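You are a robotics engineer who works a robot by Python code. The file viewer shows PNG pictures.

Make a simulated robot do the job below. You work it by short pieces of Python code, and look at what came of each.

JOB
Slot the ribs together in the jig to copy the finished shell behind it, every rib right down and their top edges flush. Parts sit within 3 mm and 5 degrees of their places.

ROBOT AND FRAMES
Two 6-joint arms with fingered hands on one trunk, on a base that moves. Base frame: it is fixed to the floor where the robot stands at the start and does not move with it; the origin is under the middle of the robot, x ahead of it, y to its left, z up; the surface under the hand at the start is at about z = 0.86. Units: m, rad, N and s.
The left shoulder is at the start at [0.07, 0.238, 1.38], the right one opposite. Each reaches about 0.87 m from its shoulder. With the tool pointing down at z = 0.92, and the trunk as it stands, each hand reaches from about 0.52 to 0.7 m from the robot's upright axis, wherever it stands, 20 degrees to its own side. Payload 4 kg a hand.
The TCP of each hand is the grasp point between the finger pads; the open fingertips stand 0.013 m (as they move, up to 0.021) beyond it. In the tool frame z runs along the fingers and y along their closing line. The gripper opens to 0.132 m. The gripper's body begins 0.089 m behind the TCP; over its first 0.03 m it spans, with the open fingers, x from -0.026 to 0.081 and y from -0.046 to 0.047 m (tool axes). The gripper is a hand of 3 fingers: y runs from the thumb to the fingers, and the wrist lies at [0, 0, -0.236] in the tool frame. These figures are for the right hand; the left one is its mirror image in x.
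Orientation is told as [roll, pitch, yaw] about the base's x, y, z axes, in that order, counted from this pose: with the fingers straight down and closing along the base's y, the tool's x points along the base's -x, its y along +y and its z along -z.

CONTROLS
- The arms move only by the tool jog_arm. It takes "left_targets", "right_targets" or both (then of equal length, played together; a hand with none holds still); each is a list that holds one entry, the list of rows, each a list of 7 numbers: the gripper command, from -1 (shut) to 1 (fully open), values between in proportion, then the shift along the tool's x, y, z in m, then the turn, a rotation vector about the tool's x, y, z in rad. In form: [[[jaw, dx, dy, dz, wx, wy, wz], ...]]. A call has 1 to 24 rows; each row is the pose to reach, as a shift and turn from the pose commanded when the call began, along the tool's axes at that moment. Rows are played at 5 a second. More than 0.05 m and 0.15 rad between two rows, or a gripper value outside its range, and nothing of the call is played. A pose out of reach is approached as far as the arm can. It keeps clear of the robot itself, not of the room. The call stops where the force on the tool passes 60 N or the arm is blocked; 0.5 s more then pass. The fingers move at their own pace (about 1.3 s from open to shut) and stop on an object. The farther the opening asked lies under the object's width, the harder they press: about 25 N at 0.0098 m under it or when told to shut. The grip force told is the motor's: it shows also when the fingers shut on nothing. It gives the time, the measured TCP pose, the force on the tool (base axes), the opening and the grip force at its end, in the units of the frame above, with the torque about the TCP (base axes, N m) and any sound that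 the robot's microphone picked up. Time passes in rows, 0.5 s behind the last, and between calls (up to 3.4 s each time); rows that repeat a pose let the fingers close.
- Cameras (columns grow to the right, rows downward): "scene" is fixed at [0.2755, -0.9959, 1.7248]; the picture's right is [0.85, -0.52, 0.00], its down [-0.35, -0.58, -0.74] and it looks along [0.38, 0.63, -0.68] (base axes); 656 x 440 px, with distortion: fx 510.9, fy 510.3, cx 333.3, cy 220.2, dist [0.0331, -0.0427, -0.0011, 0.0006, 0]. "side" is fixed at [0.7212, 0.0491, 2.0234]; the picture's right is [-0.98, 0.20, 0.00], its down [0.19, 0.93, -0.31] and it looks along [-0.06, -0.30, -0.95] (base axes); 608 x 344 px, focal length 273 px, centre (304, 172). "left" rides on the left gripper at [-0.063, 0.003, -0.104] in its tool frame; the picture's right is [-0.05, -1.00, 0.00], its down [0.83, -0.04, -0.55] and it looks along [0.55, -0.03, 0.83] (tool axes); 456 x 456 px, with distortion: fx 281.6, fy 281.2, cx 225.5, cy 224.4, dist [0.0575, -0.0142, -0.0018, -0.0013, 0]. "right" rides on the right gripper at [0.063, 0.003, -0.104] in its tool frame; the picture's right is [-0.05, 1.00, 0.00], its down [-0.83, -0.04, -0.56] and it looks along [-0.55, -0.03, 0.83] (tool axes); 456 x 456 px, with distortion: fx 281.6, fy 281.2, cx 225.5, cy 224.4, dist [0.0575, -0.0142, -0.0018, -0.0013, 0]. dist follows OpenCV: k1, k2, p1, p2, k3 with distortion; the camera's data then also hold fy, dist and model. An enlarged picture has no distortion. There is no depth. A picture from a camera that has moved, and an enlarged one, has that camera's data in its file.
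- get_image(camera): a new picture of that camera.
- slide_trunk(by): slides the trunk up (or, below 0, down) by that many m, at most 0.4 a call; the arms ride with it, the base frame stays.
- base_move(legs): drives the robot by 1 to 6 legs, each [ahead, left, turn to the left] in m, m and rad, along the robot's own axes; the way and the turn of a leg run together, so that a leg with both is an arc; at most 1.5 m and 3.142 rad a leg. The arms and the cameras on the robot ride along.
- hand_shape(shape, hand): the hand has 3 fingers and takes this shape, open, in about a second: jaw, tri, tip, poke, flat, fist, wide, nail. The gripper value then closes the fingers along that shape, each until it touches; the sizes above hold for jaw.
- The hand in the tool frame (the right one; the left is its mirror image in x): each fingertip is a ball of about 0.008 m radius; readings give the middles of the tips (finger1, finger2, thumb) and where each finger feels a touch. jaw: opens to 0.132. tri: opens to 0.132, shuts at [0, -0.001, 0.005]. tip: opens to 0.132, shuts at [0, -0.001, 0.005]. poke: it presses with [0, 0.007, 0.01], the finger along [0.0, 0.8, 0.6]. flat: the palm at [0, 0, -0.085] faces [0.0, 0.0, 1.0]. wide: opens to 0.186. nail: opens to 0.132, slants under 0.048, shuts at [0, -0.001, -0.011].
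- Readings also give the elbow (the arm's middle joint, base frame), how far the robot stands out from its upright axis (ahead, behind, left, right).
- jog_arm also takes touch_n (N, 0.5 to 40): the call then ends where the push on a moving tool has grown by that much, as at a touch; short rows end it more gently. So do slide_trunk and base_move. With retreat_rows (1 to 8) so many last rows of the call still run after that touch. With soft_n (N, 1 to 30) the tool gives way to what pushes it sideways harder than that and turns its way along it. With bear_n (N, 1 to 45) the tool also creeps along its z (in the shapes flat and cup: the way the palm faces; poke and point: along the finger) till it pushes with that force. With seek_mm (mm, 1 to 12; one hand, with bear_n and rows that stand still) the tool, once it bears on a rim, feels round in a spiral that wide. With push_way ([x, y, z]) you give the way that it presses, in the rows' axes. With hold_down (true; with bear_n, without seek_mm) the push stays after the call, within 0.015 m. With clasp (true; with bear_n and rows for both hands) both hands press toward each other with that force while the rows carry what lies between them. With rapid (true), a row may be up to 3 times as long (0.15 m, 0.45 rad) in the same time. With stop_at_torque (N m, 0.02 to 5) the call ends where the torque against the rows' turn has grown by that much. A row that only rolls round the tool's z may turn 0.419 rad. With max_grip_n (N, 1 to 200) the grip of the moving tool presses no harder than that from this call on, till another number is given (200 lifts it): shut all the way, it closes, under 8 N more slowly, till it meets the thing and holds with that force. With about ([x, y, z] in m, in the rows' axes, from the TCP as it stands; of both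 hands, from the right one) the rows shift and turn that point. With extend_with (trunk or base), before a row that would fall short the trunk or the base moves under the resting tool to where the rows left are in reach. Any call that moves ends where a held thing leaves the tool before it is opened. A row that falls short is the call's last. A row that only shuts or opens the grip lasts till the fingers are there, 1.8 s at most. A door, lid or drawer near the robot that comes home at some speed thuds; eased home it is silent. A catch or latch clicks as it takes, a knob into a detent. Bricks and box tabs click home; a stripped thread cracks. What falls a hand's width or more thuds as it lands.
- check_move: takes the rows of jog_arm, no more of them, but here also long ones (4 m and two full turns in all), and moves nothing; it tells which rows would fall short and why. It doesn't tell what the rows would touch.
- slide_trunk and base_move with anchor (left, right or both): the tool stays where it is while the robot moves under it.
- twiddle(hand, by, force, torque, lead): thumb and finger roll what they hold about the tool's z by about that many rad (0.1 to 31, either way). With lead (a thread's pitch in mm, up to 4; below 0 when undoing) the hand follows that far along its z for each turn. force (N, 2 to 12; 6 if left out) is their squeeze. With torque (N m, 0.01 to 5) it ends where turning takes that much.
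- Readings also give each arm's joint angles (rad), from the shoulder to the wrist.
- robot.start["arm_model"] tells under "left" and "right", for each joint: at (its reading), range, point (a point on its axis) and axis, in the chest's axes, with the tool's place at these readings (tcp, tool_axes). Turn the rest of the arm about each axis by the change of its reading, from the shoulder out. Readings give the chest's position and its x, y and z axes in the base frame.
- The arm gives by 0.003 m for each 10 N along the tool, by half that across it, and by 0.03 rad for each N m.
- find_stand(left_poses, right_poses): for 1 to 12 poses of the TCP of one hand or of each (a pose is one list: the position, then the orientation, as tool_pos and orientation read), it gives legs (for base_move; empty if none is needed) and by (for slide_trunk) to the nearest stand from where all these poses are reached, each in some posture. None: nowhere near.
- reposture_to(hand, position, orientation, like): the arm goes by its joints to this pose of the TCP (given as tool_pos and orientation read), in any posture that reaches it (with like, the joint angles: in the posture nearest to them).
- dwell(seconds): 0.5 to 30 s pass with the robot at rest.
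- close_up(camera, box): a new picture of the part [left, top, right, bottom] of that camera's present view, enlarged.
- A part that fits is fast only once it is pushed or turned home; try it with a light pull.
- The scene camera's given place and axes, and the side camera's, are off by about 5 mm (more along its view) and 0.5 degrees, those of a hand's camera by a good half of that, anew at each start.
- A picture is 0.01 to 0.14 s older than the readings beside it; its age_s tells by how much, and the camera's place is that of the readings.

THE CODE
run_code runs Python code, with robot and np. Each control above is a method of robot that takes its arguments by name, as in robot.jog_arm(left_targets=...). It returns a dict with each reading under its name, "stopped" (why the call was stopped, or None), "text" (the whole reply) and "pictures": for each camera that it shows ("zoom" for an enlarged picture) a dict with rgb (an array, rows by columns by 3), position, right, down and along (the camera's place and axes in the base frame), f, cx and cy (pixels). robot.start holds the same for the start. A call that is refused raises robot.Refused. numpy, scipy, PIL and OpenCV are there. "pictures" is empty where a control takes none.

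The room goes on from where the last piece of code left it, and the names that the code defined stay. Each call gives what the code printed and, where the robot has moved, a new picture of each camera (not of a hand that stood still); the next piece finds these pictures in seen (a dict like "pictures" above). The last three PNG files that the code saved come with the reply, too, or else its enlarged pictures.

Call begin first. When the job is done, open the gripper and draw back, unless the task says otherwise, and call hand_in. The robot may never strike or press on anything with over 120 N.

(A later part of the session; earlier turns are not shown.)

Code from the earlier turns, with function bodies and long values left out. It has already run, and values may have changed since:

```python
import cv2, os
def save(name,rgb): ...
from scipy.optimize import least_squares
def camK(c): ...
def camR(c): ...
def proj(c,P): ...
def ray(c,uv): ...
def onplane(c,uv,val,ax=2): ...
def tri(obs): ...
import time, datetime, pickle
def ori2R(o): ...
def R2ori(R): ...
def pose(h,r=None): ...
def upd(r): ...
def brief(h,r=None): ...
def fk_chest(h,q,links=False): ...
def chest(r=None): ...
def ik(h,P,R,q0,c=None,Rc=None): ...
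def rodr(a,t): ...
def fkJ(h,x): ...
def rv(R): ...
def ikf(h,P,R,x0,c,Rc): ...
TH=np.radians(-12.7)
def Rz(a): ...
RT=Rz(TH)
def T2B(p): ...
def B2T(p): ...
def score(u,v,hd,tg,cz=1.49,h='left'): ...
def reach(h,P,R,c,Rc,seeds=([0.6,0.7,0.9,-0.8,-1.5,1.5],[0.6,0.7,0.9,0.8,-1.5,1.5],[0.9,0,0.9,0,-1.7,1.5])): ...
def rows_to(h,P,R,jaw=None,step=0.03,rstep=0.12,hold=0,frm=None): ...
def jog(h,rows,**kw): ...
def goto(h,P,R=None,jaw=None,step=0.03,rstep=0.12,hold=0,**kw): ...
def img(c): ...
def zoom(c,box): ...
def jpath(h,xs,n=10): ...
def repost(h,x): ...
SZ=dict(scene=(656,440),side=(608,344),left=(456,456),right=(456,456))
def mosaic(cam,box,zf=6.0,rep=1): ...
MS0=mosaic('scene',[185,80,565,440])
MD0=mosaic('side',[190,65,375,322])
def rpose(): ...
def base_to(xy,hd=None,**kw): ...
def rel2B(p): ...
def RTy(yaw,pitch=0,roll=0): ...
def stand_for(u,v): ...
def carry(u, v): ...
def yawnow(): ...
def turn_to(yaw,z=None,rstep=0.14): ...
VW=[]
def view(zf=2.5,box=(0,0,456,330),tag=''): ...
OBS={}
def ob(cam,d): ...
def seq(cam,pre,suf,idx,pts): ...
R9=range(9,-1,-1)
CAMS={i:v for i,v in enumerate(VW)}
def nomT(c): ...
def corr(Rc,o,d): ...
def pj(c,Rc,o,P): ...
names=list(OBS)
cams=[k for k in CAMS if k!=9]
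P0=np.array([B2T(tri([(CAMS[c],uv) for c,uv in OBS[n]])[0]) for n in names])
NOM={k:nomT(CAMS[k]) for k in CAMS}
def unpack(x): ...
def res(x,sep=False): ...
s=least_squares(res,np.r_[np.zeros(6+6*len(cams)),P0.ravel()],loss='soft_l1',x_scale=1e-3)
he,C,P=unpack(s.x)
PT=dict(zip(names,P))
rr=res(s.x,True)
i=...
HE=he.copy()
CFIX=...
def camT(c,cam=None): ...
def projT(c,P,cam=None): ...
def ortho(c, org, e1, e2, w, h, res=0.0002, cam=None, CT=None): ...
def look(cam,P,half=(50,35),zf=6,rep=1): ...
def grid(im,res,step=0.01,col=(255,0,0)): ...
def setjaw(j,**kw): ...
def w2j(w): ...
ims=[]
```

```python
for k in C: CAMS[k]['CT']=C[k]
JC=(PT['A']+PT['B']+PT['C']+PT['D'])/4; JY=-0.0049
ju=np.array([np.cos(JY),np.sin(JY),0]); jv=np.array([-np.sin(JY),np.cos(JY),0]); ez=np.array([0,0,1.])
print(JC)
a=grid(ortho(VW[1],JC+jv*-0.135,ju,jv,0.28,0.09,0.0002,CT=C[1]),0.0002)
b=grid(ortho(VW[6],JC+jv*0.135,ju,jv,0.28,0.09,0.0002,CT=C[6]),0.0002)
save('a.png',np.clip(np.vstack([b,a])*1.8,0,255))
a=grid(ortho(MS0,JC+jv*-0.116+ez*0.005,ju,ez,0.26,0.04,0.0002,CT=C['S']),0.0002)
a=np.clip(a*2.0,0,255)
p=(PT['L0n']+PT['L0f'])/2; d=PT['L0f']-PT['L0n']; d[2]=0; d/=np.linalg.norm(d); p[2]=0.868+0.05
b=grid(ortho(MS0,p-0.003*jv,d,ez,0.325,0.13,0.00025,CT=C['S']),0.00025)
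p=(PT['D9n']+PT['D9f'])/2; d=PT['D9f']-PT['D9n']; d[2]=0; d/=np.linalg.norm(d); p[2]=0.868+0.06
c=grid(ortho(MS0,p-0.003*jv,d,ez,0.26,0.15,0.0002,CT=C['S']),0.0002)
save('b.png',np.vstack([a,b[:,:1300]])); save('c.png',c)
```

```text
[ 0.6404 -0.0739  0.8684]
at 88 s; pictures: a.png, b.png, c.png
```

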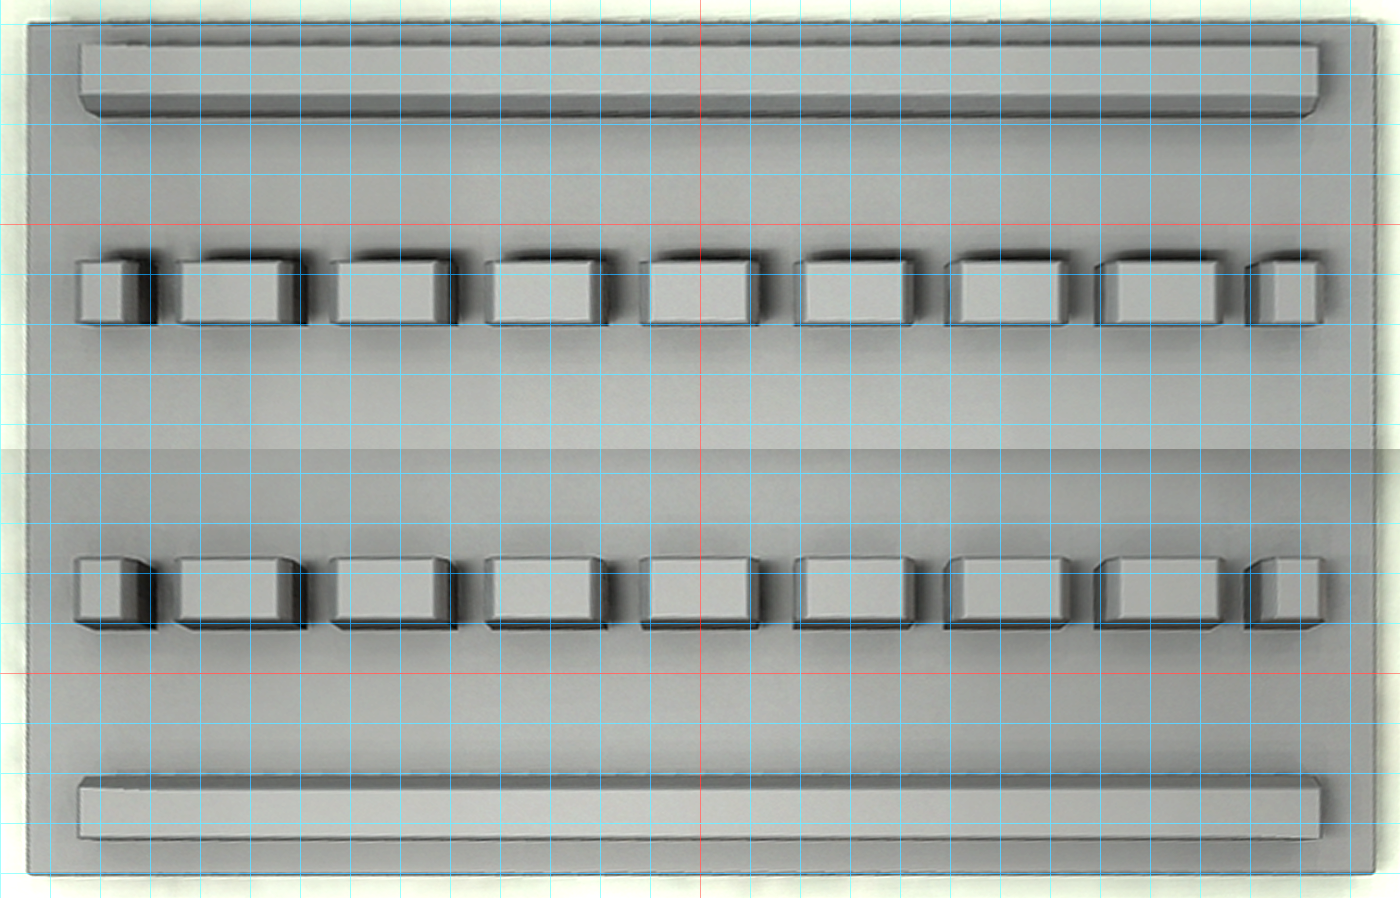

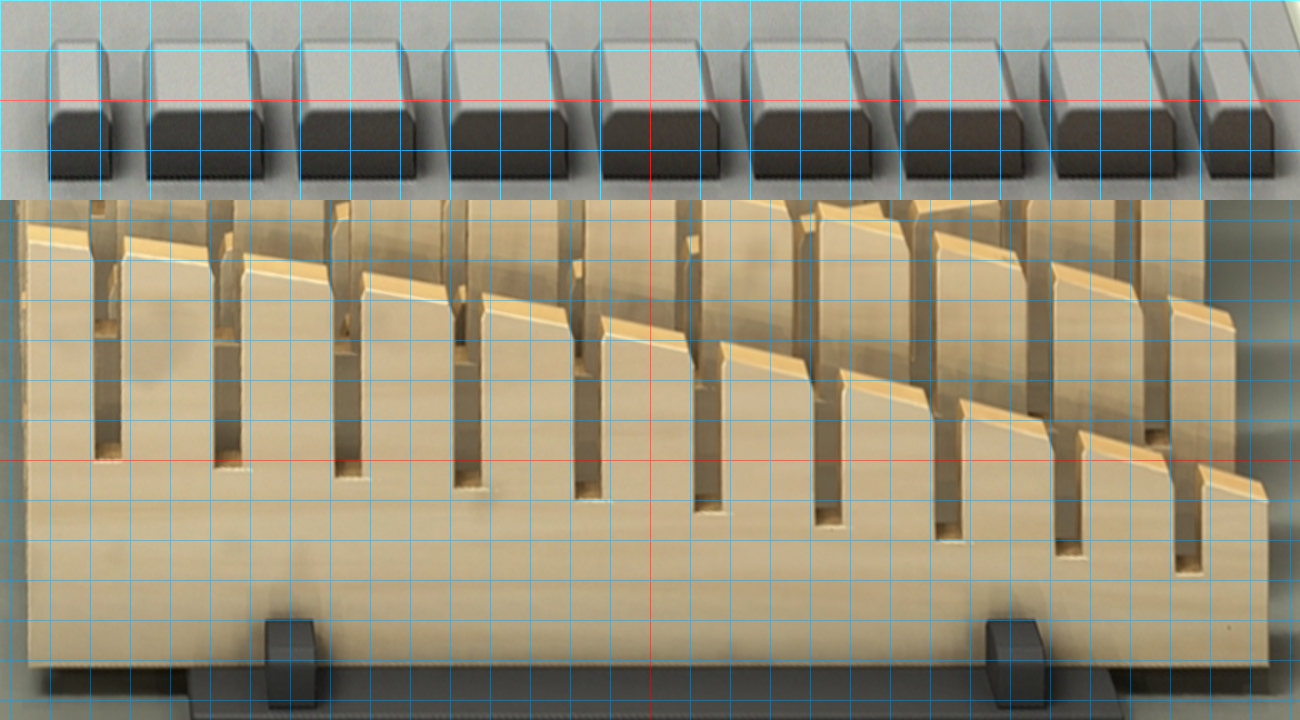

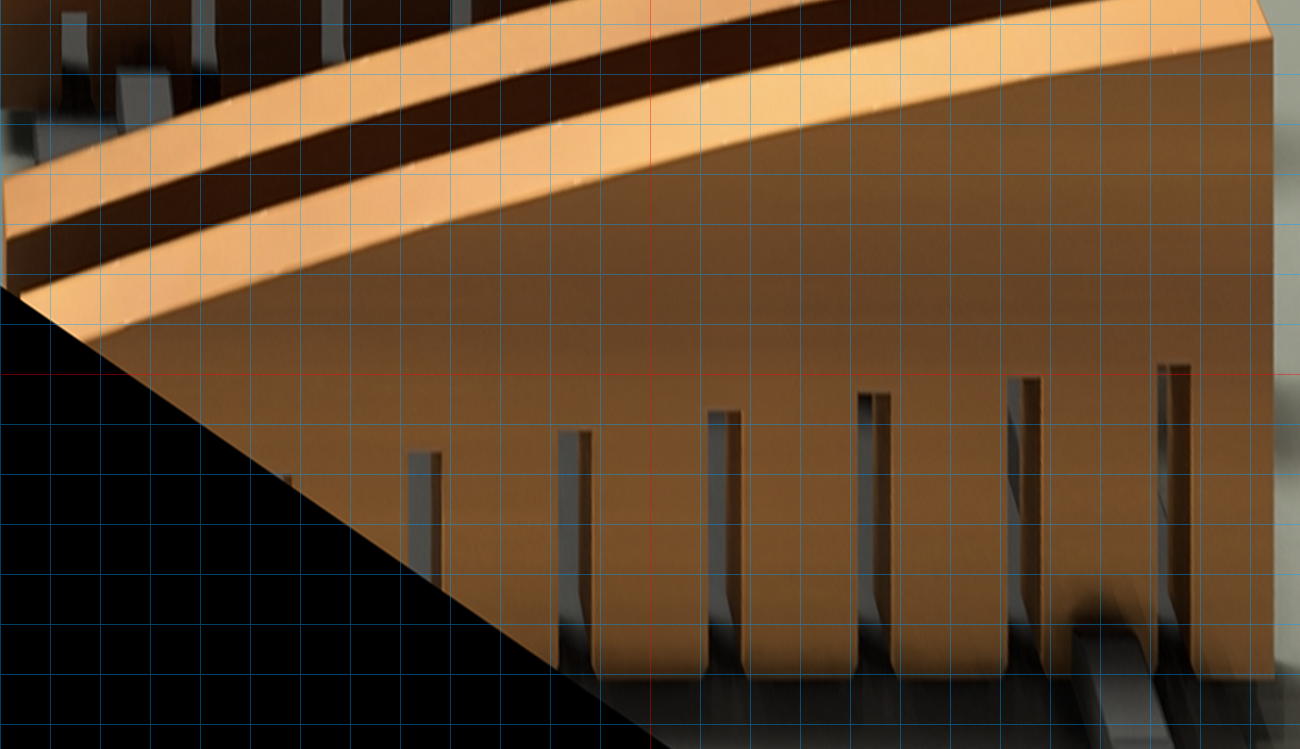

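```python
Rfix=Rz(JY); TH=TH+JY; RT=Rz(TH)
PT={k:v@Rfix for k,v in PT.items()}; JC=JC@Rfix
for k in C: CAMS[k]['CT']=(C[k][0]@Rfix,C[k][1]@Rfix)
VW[9]['CT']=camT(VW[9])
print(JC)
LIB=r'''
def prism(poly,t,smooth=None):
    # polygon in (x,z), counter-clockwise or not; extruded along y by +-t/2. returns verts, faces, edges
    poly=np.array(poly,float); n=len(poly)
    V=np.vstack([np.c_[poly[:,0],np.full(n,-t/2),poly[:,1]],np.c_[poly[:,0],np.full(n,t/2),poly[:,1]]])
    F=[list(range(n)),list(range(n,2*n))]+[[i,(i+1)%n,n+(i+1)%n,n+i] for i in range(n)]
    E=[]
    for i in range(n):
        j=(i+1)%n; E+=[(i,j),(n+i,n+j)]
        a=poly[i]-poly[i-1]; b=poly[j]-poly[i]
        if a@b/np.linalg.norm(a)/np.linalg.norm(b)<0.87: E.append((i,n+i))
    return dict(V=V,F=F,E=np.array(E))
def place(g,R,p):
    return dict(V=g['V']@R.T+p,F=g['F'],E=g['E'])
def merge(gs):
    V=[];F=[];E=[];o=0
    for g in gs:
        V.append(g['V']); F+=[[i+o for i in f] for f in g['F']]; E.append(g['E']+o); o+=len(g['V'])
    return dict(V=np.vstack(V),F=F,E=np.vstack(E))
def prof(kind,hm,s,G):
    return hm+G[kind+'a']*s+G[kind+'b']*s*s
def ribgeo(kind,hm,G):
    w=G['slot']/2; c=G['cw']; ch=G['ch']; h=lambda s:prof(kind,hm,s,G)
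    if kind=='L':
        L=G['LL']/2; P=[(-L,0),(L,0),(L,h(L))]
        for s in (np.arange(10)[::-1]-4.5)*0.03:
            f=h(s)/2+G['Lf']
            P+=[(s+w+c,h(s+w+c)),(s+w,h(s+w)-ch),(s+w,f),(s-w,f),(s-w,h(s-w)-ch),(s-w-c,h(s-w-c))]
        P.append((-L,h(-L)))
    else:
        L=G['DL']/2; P=[(-L,0)]
        for s in (np.arange(8)-3.5)*0.03:
            f=h(s)/2+G['Df']
            P+=[(s-w-c,0),(s-w,ch),(s-w,f),(s+w,f),(s+w,ch),(s+w+c,0)]
        P.append((L,0))
        for s in [L]+list((np.arange(8)[::-1]-3.5)*0.03)+[-L]: P.append((s,h(s)))
    return prism(P,G['t'])
def jiggeo(G):
    gs=[prism([(-G['ju'],-0.008),(G['ju'],-0.008),(G['ju'],0),(-G['ju'],0)],2*G['jv'])]
    w=G['cslot']/2; H=G['cH']; c=G['ccw']; ch=G['cch']
    ed=[-G['cend']]+[x for s in (np.arange(8)-3.5)*0.03 for x in (s-w,s+w)]+[G['cend']]
    for sg in (-1,1):
        for a,b in zip(ed[::2],ed[1::2]):
            gs.append(place(prism([(a,0),(b,0),(b,H-ch),(b-c,H),(a+c,H),(a,H-ch)],G['ct']),np.eye(3),np.array([0,sg*G['cv'],0])))
        a,b,Hs=G['s0'],G['s1'],G['sH']
        gs.append(place(prism([(a,0),(b,0),(b,Hs),(a+G['scw'],Hs),(a,Hs-G['sch'])],2*G['su']),Rz(sg*np.pi/2),np.zeros(3)))
    return merge(gs)
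def zbuf(c,CT,geos,caps=()):
    H,W=c['rgb'].shape[:2]; Z=np.zeros((H,W),np.float32); Rc,o=CT; f=c['f']   # inverse depth
    for g in geos:
        Q=(g['V']-o)@Rc.T
        if Q[:,2].max()<0.02: continue
        U=np.c_[f*Q[:,0]/np.maximum(Q[:,2],1e-3)+c['cx'],f*Q[:,1]/np.maximum(Q[:,2],1e-3)+c['cy']]
        if U[:,0].max()<0 or U[:,0].min()>W or U[:,1].max()<0 or U[:,1].min()>H: continue
        for F in g['F']:
            q=Q[F]; u=U[F]
            if q[:,2].min()<0.015:
                qq=[]
                for a,b in zip(q,np.roll(q,-1,0)):
                    if a[2]>=0.015: qq.append(a)
                    if (a[2]-0.015)*(b[2]-0.015)<0: qq.append(a+(b-a)*(0.015-a[2])/(b[2]-a[2]))
                if len(qq)<3: continue
                q=np.array(qq); u=np.c_[f*q[:,0]/q[:,2]+c['cx'],f*q[:,1]/q[:,2]+c['cy']]
            x0,y0=np.maximum(np.floor(u.min(0)),0).astype(int); x1,y1=np.minimum(np.ceil(u.max(0))+1,(W,H)).astype(int)
            if x1<=x0 or y1<=y0: continue
            n=np.cross(q-q[0],np.roll(q,-1,0)-q[0]).sum(0); d=n@q[0]
            if abs(d)<1e-14: continue
            m=np.zeros((y1-y0,x1-x0),np.uint8); cv2.fillPoly(m,[np.round((u-(x0,y0))*16).astype(np.int32)],1,shift=4)
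            iz=((np.arange(x0,x1)-c['cx'])[None,:]*(n[0]/f/d)+(np.arange(y0,y1)-c['cy'])[:,None]*(n[1]/f/d)+n[2]/d)
            iz=np.clip(iz,1/q[:,2].max(),1/q[:,2].min()).astype(np.float32)*m
            np.maximum(Z[y0:y1,x0:x1],iz,out=Z[y0:y1,x0:x1])
    for a,b,r in caps:
        for t in np.linspace(0,1,int(np.linalg.norm(b-a)/r*3)+2):
            q=Rc@(a+(b-a)*t-o)
            if q[2]<r*1.2: continue
            m=np.zeros((H,W),np.uint8); k=np.linalg.norm(q)/q[2]
            cv2.circle(m,(int(f*q[0]/q[2]+c['cx']),int(f*q[1]/q[2]+c['cy'])),int(f*r/q[2]*k),1,-1)
            Z[(m>0)&(Z<1/q[2])]=1/max(q[2]-r,0.01)
    return Z
def samples(c,CT,g,Z,px=7,tol=0.0012):
    Rc,o=CT; V=g['V']; E=g['E']; Q=(V-o)@Rc.T; H,W=Z.shape
    ok=(Q[E[:,0],2]>0.02)&(Q[E[:,1],2]>0.02); E=E[ok]
    U=pj(c,Rc,o,V); ln=np.linalg.norm(U[E[:,0]]-U[E[:,1]],axis=1)
    n=np.where(ln>5,np.clip(np.floor(ln/px),1,300),0).astype(int)
    ei=np.repeat(np.arange(len(E)),n)
    if len(ei)==0: return np.zeros((0,2),int),np.zeros(0)
    t=np.concatenate([(np.arange(k)+0.5)/k for k in n if k>0]); e=E[ei]
    P=V[e[:,0]]*(1-t[:,None])+V[e[:,1]]*t[:,None]; u=pj(c,Rc,o,P); z=(P-o)@Rc[2]
    ok=(u[:,0]>12)&(u[:,0]<W-12)&(u[:,1]>12)&(u[:,1]<H-12); e,t,u,z=e[ok],t[ok],u[ok],z[ok]
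    xi,yi=np.round(u).astype(int).T
    Zmin=cv2.erode(Z,np.ones((3,3),np.uint8))[yi,xi]
    vis=z-tol*0.5<1/np.maximum(Zmin,1e-3)
    Zmax=cv2.dilate(Z,np.ones((7,7),np.uint8))[yi,xi]
    if 'mask' in c: vis&=c['mask'][yi,xi]==0
    return e[vis],t[vis]
def spts(g,e,t): return g['V'][e[:,0]]*(1-t[:,None])+g['V'][e[:,1]]*t[:,None]
def fimg(c):
    if 'fl' not in c: c['fl']=cv2.GaussianBlur(np.sqrt(c['rgb'].astype(np.float32)+8)*16,(0,0),0.7)
    return c['fl']
def profiles(c,CT,g,e,t,R):
    P=spts(g,e,t); u=pj(c,*CT,P); d=g['V'][e[:,1]]-g['V'][e[:,0]]; d/=np.linalg.norm(d,axis=1,keepdims=True)
    tg=pj(c,*CT,P+d*1e-4)-u; tg/=np.linalg.norm(tg,axis=1,keepdims=True); n=np.c_[-tg[:,1],tg[:,0]]
    s=np.arange(-R-1,R+1.01,0.5); I=0
    for k in (-1.5,0,1.5):
        X=(u[:,None,:]+n[:,None,:]*s[None,:,None]+tg[:,None,:]*k).astype(np.float32)
        I=I+cv2.remap(fimg(c),X[...,0],X[...,1],cv2.INTER_LINEAR,borderMode=cv2.BORDER_REPLICATE)/3
    g_=np.linalg.norm(I[:,2:]-I[:,:-2],axis=2)
    return u,n,s[1:-1],g_
def match(c,CT,g,e,t,R=3,thr=5):
    if len(e)==0: return None
    u,n,s,G_=profiles(c,CT,g,e,t,R)
    pk=(G_[:,1:-1]>=G_[:,:-2])&(G_[:,1:-1]>G_[:,2:]); sc=np.where(pk,np.minimum(G_[:,1:-1],40)**0.7*np.exp(-0.5*(s[1:-1]/(0.8*R))**2),0)
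    k=sc.argmax(1)+1; i=np.arange(len(k)); a,b,d=G_[i,k-1],G_[i,k],G_[i,k+1]
    off=s[k]+0.25*(a-d)/np.minimum(a-2*b+d,-1e-6); ok=(sc.max(1)>0)&(b>thr)
    return dict(e=e[ok],t=t[ok],n=n[ok],u=(u+n*off[:,None])[ok],w=np.sqrt(np.minimum(b[ok],25)/25),N=len(e))
def mres(c,CT,g,m): return ((pj(c,*CT,spts(g,m['e'],m['t']))-m['u'])*m['n']).sum(1)*m['w']
def overlay(c,CT,geos,Z=None,col=(255,0,0),sc=1,px=3):
    if Z is None: Z=zbuf(c,CT,geos)
    im=cv2.resize(c['rgb'],None,fx=sc,fy=sc,interpolation=cv2.INTER_CUBIC) if sc!=1 else c['rgb'].copy()
    for g in geos:
        e,t=samples(c,CT,g,Z,px=px)
        if len(e):
            u=np.round((pj(c,*CT,spts(g,e,t))+0.5)*sc-0.5).astype(int); im[u[:,1],u[:,0]]=col
    return im
def gn(fun,x,eps,iters=3,c=1.0,prior=None):
    # robust Gauss-Newton; fun(x)->residuals, prior(x)->unweighted extra residuals
    x=x.copy()
    for it in range(iters):
        r=fun(x); J=np.array([(fun(x+np.eye(len(x))[i]*eps)-r)/eps for i in range(len(x))]).T
        rp=prior(x); Jp=np.array([(prior(x+np.eye(len(x))[i]*eps)-rp)/eps for i in range(len(x))]).T
        dx=np.zeros(len(x))
        for k in range(4):
            w=1/(1+((r+J@dx)/c)**2); A=J.T@(J*w[:,None])+Jp.T@Jp
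            dx=-np.linalg.solve(A,J.T@(w*r)+Jp.T@rp)
        x+=dx
    return x,r+J@dx,np.sqrt(np.diag(np.linalg.inv(A)))
'''
exec(LIB)
G=dict(t=0.006,slot=0.0068,cw=0.0012,ch=0.003,LL=0.31,DL=0.25,La=0.211,Lb=-0.42,Da=0.262,Db=-0.48,Lf=-0.0005,Df=0.0005,
       ju=0.135,jv=0.175,cslot=0.0068,cH=0.014,ccw=0.002,cch=0.003,cend=0.1205,ct=0.012,cv=0.12,s0=0.1555,s1=0.1675,sH=0.012,scw=0.002,sch=0.003,su=0.12)
def P6(x): return cv2.Rodrigues(np.array(x[3:6],float))[0]@Rz(x[6]),np.array(x[:3])
OBJ={'J':dict(kind='J',x=np.r_[JC,0,0,0,0])}
for pre,n in (('L',8),('D',10)):
    for i in range(n):
        a,b=PT[f'{pre}{i}n'],PT[f'{pre}{i}f']; rev=a[2]>b[2]; d=b-a
        L=(0.155 if pre=='L' else 0.125)
        OBJ[f'{pre}{i}']=dict(kind=pre,hm=(a[2]+b[2])/2-0.8684-G[pre+'b']*L*L,x=np.r_[(a+b)[:2]/2,0.8684,0,0,np.arctan2(d[1],d[0]),np.pi*rev])
def geo(o,G_=None,x=None,hm=None):
    G_=G_ or G; g=jiggeo(G_) if o['kind']=='J' else ribgeo(o['kind'],o['hm'] if hm is None else hm,G_)
    return place(g,*P6(o['x'] if x is None else x))
# mask of the open fingers in the hand views
m=np.zeros(VW[0]['rgb'].shape[:2],np.uint8)
cv2.fillPoly(m,[np.array([(0,400),(70,372),(130,360),(188,400),(185,485),(218,520),(195,620),(180,720),(210,818),(0,818)]),np.array([(1127,520),(1030,470),(980,455),(925,470),(903,520),(920,620),(905,760),(880,818),(1127,818)])],1)
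for v in VW: v['mask']=m
geos=[geo(o) for o in OBJ.values()]
t=time.time(); im=overlay(VW[6],VW[6]['CT'],geos); print(time.time()-t); save('a.png',im)
im=overlay(MS0,MS0['CT'],geos); save('b.png',im[50:1500,50:1150])
```

```text
[ 0.6408 -0.0707  0.8684]
0.4190371036529541
at 88 s; pictures: a.png, b.png
```

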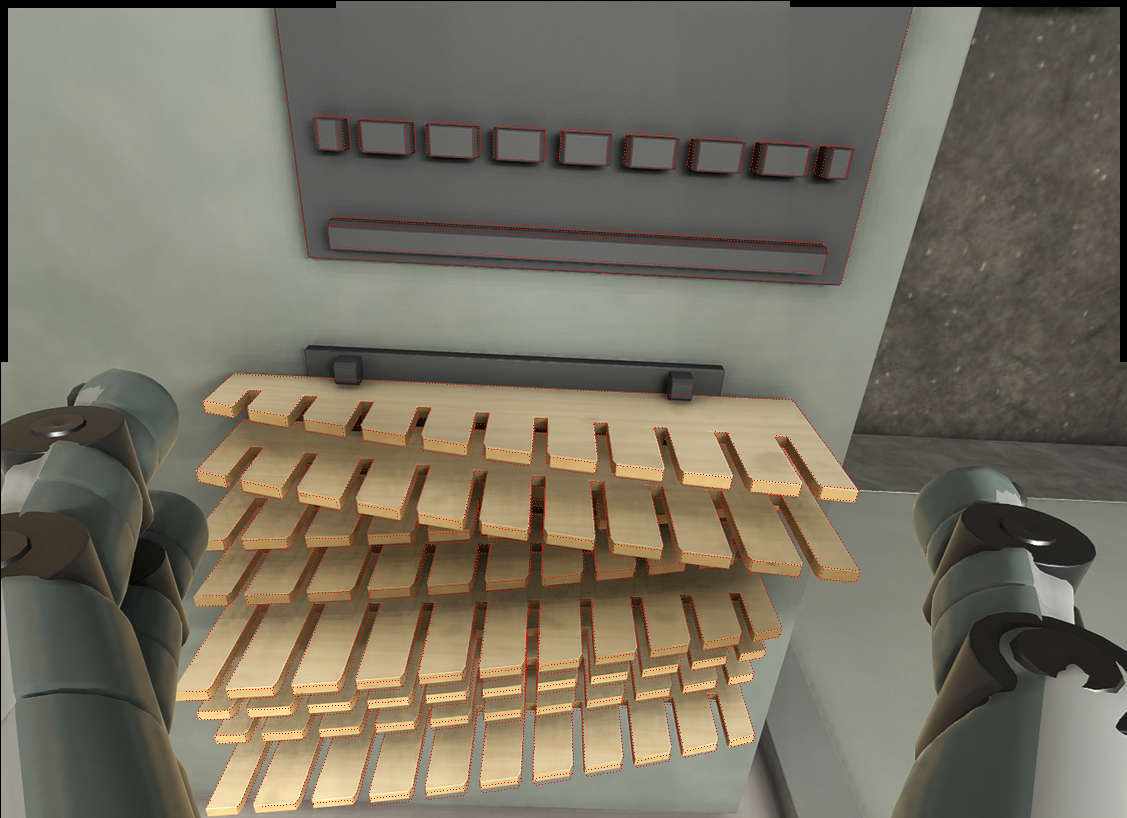

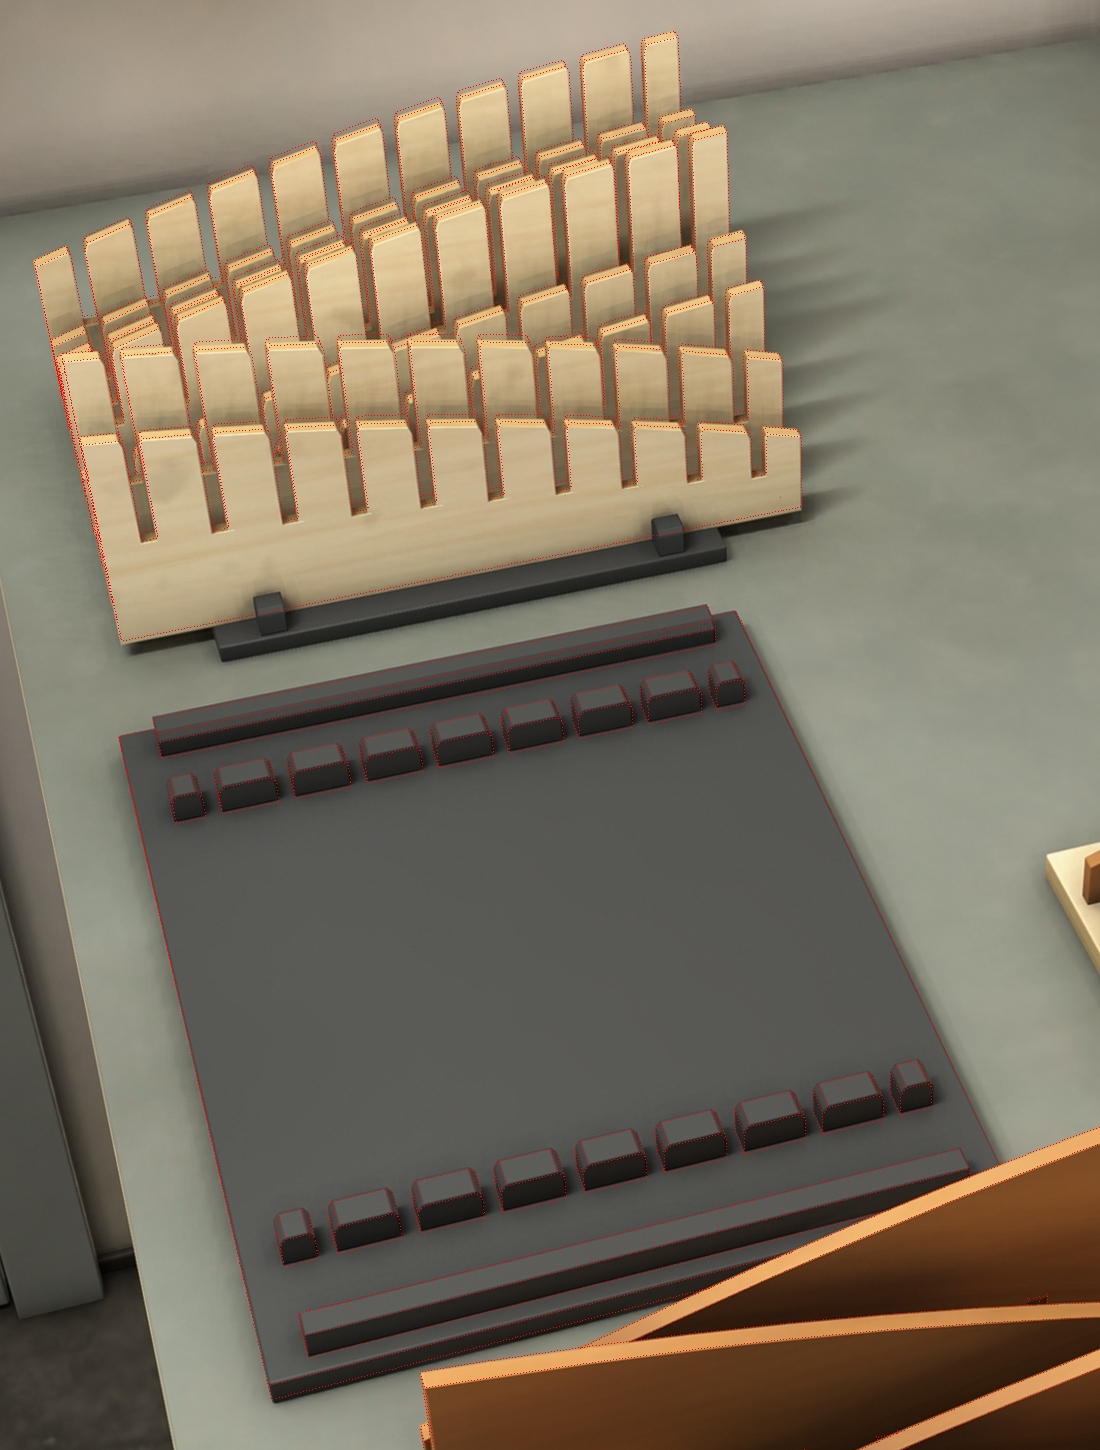

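```python
G['Lb']=-0.34
for k,o in OBJ.items():
    if o['kind']=='L': o['hm']-=0.08*0.155**2
LORD=sorted([k for k in OBJ if k[0]=='L'],key=lambda k:OBJ[k]['hm']); DORD=sorted([k for k in OBJ if k[0]=='D'],key=lambda k:OBJ[k]['hm'])
print(LORD,DORD)
SC=(PT['Sp']+PT['Sm'])/2+[0.13,0,0]; print(SC)
for i,k in enumerate(LORD): OBJ['sl%d'%i]=dict(kind='L',hm=OBJ[k]['hm'],x=np.r_[SC[0]+(i-3.5)*0.03,SC[1],0.8684,0,0,0,-np.pi/2])
for i,k in enumerate(DORD): OBJ['sd%d'%i]=dict(kind='D',hm=OBJ[k]['hm'],x=np.r_[SC[0],SC[1]-(i-4.5)*0.03,0.8684,0,0,0,0])
ck=list(CAMS); NOM={k:nomT(CAMS[k]) for k in ck}
GK=['t','slot','cw','ch','LL','DL','La','Lb','Da','Db','Lf','Df','ju','jv','cslot','cH','ccw','cch','cend','ct','cv','s0','s1','sH','scw','sch','su']
CD={k:(s.x[6+6*cams.index(k):12+6*cams.index(k)].copy() if k in cams else np.zeros(6)) for k in ck}
def camof(k,d=None,he=None):
    Rc,o=NOM[k]
    if not isinstance(k,str): Rc,o=corr(Rc,o,HE if he is None else he)
    return corr(Rc,o,CD[k] if d is None else d)
def global_iter(R):
    global HE
    geos={k:geo(o) for k,o in OBJ.items()}; CT={k:camof(k) for k in ck}; M={}
    for k in ck:
        Z=zbuf(CAMS[k],CT[k],geos.values())
        for n,g in geos.items():
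            m=match(CAMS[k],CT[k],g,*samples(CAMS[k],CT[k],g,Z,px=10),R=R)
            if m and len(m['t'])>3: M[k,n]=m
    off={};o=0
    for key,m in M.items(): off[key]=slice(o,o+len(m['t'])); o+=len(m['t'])
    r=np.zeros(o)
    for (k,n),m in M.items(): r[off[k,n]]=mres(CAMS[k],CT[k],geos[n],m)
    cols=[];pars=[];e=1e-5
    def col(newg,newc):
        c=np.zeros(o,np.float32)
        for (k,n),m in M.items():
            if n in newg or k in newc: c[off[k,n]]=(mres(CAMS[k],newc.get(k,CT[k]),newg.get(n,geos[n]),m)-r[off[k,n]])/e
        cols.append(c)
    for a in GK:
        G2=dict(G); G2[a]+=e; col({n:geo(ob_,G2) for n,ob_ in OBJ.items() if (ob_['kind']=='J')==(GK.index(a)>=12)},{}); pars.append(('G',a,0,0.05 if a in('La','Lb','Da','Db') else 0.002,0))
    for n,ob_ in OBJ.items():
        for i in ([0,1,2,5] if n=='J' else [0,1,2,4,5] if abs(ob_['x'][6]+np.pi/2)<.1 else [0,1,2,3,5]):
            x=ob_['x'].copy(); x[i]+=e; col({n:geo(ob_,x=x)},{})
            pars.append(('x',n,i,0.00005,x[2]-OBJ['J']['x'][2]) if (i==2 and n!='J') else ('x',n,i,0.003,0))
        if n!='J': col({n:geo(ob_,hm=ob_['hm']+e)},{}); pars.append(('h',n,0,0.003,0))
    for i in range(6):
        col({},{k:camof(k,he=HE+np.eye(6)[i]*e) for k in ck if not isinstance(k,str)}); pars.append(('he',0,i,[.003,.005][i//3]*0.2,HE[i]))
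        for k in ck:
            col({},{k:camof(k,d=CD[k]+np.eye(6)[i]*e)}); pars.append(('c',k,i,([.006,.009] if isinstance(k,str) else [.0007,.002])[i//3]*0.2,CD[k][i]))
    J=np.array(cols,float).T; sg=np.array([p[3] for p in pars]); v0=np.array([p[4] for p in pars]); dx=np.zeros(len(pars))
    for it in range(4):
        w=1/(1+((r+J@dx)/0.6)**2); dx=-np.linalg.solve(J.T@(J*w[:,None])+np.diag(1/sg**2),J.T@(w*r)+v0/sg**2)
    for p,d in zip(pars,dx):
        if p[0]=='G': G[p[1]]+=d
        elif p[0]=='x': OBJ[p[1]]['x'][p[2]]+=d
        elif p[0]=='h': OBJ[p[1]]['hm']+=d
        elif p[0]=='he': HE[p[2]]+=d
        else: CD[p[1]][p[2]]+=d
    print('n',o,'med',np.median(np.abs(r)),np.median(np.abs(r+J@dx)))
t=time.time()
for R in [4,3,3]: global_iter(R); print(time.time()-t)
def report():
    print({k:round(v*1000,2) for k,v in G.items()}); print('HE',HE*1000)
    for k in ck: print(k,CD[k]*1000)
    for n,o in OBJ.items(): print(n,o['x'][:6]*1000,round(o.get('hm',0)*1000,1))
report()
```

```text
['L2', 'L3', 'L0', 'L6', 'L5', 'L1', 'L4', 'L7'] ['D0', 'D8', 'D7', 'D3', 'D5', 'D6', 'D9', 'D4', 'D2', 'D1']
[ 0.9801 -0.2485  0.8686]
n 31871 med 0.6916891187429263 0.2496676098363878
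12.210611581802368
n 33322 med 0.26305041853347017 0.22131412742723305
24.144205570220947
n 33625 med 0.22682647407056672 0.2171056155753081
35.67793345451355
{'t': np.float64(6.08), 'slot': np.float64(6.78), 'cw': np.float64(1.07), 'ch': np.float64(3.44), 'LL': np.float64(310.06), 'DL': np.float64(249.85), 'La': np.float64(210.07), 'Lb': np.float64(-300.3), 'Da': np.float64(260.22), 'Db': np.float64(-450.29), 'Lf': np.float64(-0.4), 'Df': np.float64(0.12), 'ju': np.float64(134.87), 'jv': np.float64(175.0), 'cslot': np.float64(6.94), 'cH': np.float64(13.97), 'ccw': np.float64(2.24), 'cch': np.float64(2.03), 'cend': np.float64(120.87), 'ct': np.float64(11.6), 'cv': np.float64(120.02), 's0': np.float64(155.86), 's1': np.float64(167.86), 'sH': np.float64(12.13), 'scw': np.float64(2.54), 'sch': np.float64(3.99), 'su': np.float64(119.75)}
HE [ 0.3075  4.0199 -6.0904  0.2331  2.9036 -3.7968]
0 [-0.4176 -0.2892 -0.1199 -0.5433  0.7706  0.1773]
1 [-0.0796  0.0026  0.2191 -0.3375 -0.4835  0.6625]
2 [-0.1583 -0.2746  0.2206 -0.6669  0.807  -0.9324]
3 [-0.443   0.293  -0.0678  0.455   1.3229  0.3674]
4 [-0.3554 -0.3736  0.2222 -0.6939  0.7561  0.4435]
5 [ 0.7661  0.3952 -0.0779  0.9375 -1.0914  0.5849]
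6 [ 0.5247 -0.3569 -0.2703 -1.2031 -1.2261 -0.9771]
7 [ 0.2834  0.5143 -0.0154  1.251  -0.4023 -0.0635]
8 [-0.4948  0.0205  0.0494  0.2038  0.8099 -0.3986]
9 [ 0.3909  0.2875 -0.4915  0.6347 -0.7987 -0.4718]
S [ 1.2326 -2.6517 -1.0464  1.5151  2.3155  2.9195]
D [-1.8186  2.5606  2.6349  1.4837  1.7391 -0.5717]
J [640.5436 -70.8376 874.2859   0.       0.       0.4101] 0
L0 [670.3728 169.8161 872.0693   0.8256   0.       0.5732] 80.7
L1 [670.3933 196.8411 872.1109   0.6546   0.       0.4743] 104.2
L2 [670.5924 223.8662 872.1258   2.1023   0.       1.1968] 61.0
L3 [670.5764 250.835  872.1263   0.1144   0.       0.9775] 71.2
L4 [670.5143 277.8549 872.13     0.22     0.       1.2756] 110.3
L5 [670.5913 304.8679 872.124   -0.3083   0.       0.7915] 97.0
L6 [670.5374 331.8668 872.1245  -0.4738   0.       0.6398] 89.1
L7 [670.4572 358.8202 872.1186  -1.0456   0.       0.7918] 115.6
D0 [ 670.8494 -309.2184  872.1064    2.7436    0.        1.597 ] 59.7
D1 [ 670.874  -336.3419  872.1188   -0.0523    0.        0.5132] 116.4
D2 [ 670.9383 -363.3824  872.1264   -0.5629    0.        0.4255] 112.2
D3 [ 670.9118 -390.3614  872.1246   -0.0727    0.        0.6958] 83.5
D4 [ 670.9119 -417.3263  872.1247    0.1308    0.        0.8277] 107.7
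D5 [ 670.9052 -444.3939  872.1249   -0.2185    0.        0.6904] 90.3
D6 [ 670.9135 -471.389   872.1246    0.1505    0.        0.8572] 96.7
D7 [ 670.942  -498.4134  872.1288   -0.1405    0.        0.9452] 76.1
D8 [ 670.954  -525.4971  872.1259   -1.1207    0.        1.0314] 68.2
D9 [ 670.97   -552.5998  872.101    -2.2276    0.        0.7193] 102.4
sl0 [ 875.8962 -248.5266  872.1831    0.      -12.2567    4.7622] 64.2
sl1 [ 905.2868 -248.4711  872.1297    0.       -2.4788    4.041 ] 74.5
sl2 [ 935.2322 -248.3807  872.1285    0.       -1.2293    3.8841] 84.0
sl3 [ 965.3508 -248.2647  872.1278    0.       -2.3019    4.1259] 92.6
sl4 [ 995.4057 -248.1619  872.1283    0.       -2.6664    4.2387] 100.4
sl5 [1025.4177 -248.0632  872.1282    0.       -2.5359    4.2754] 107.4
sl6 [1055.457  -247.9416  872.1284    0.       -2.7053    4.3323] 113.5
sl7 [1085.4415 -247.7363  872.1273    0.       -1.7892    4.1983] 118.4
sd0 [ 979.6789 -112.9916  872.1306   -0.1782    0.        3.769 ] 62.7
sd1 [ 979.7836 -143.0376  872.1318   -0.2414    0.        3.6029] 71.2
sd2 [ 979.8668 -172.9961  872.1327    0.6196    0.        3.7526] 79.1
sd3 [ 979.9943 -203.0875  872.1326   -0.4382    0.        3.2822] 86.5
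sd4 [ 980.1212 -233.1343  872.1322   -0.7362    0.        3.388 ] 93.3
sd5 [ 980.2306 -263.1357  872.1303   -0.728     0.        3.2648] 99.6
sd6 [ 980.3287 -293.1533  872.1289   -0.5255    0.        3.2538] 105.4
sd7 [ 980.4022 -323.2282  872.1292   -1.2159    0.        3.0944] 110.6
sd8 [ 980.5041 -353.2056  872.1289   -0.7979    0.        3.2972] 115.3
sd9 [ 980.6199 -383.1388  872.1309    0.1229    0.        3.5721] 119.4
at 88 s; pictures: none, as the robot has not moved
```

```python
setjaw(1); turn_to(0,1.10); carry(0.66,-0.07)
p=B2T(pose('left')[0])
goto('left',T2B([p[0]+0.06,p[1],1.07]),RTy(0,-0.5)); brief('left'); view(tag='pitch')
goto('left',T2B([p[0]+0.02,p[1],1.07]),RTy(0,0,0.45)); brief('left'); view(tag='roll')
goto('left',T2B([p[0],p[1],1.10]),RTy(0)); brief('left')
save('a.png',VW[10]['rgb']); save('b.png',VW[11]['rgb'])
```

```text
left p [0.6826, -0.2301, 1.0722] o [0.001, -0.497, -0.232] F [-0.7, -0.5, -0.4] T [0.06, 0.01, 0.01] w 0.1317 g 0.1 stop None
10 pitch [ 0.7174 -0.0689  1.0716] (818, 1127, 3)
left p [0.6466, -0.2188, 1.0708] o [0.449, -0.001, -0.224] F [-0.4, -0.8, 0.7] T [0.0, 0.0, 0.03] w 0.1318 g 0.1 stop None
11 roll [ 0.6792 -0.0679  1.0708] (818, 1127, 3)
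left p [0.6268, -0.2109, 1.1006] o [0.003, -0.002, -0.221] F [-0.1, 1.1, 0.8] T [0.02, -0.01, 0.01] w 0.1318 g 0.1 stop None
at 101 s; pictures: scene, right, left, side, a.png, b.png
```

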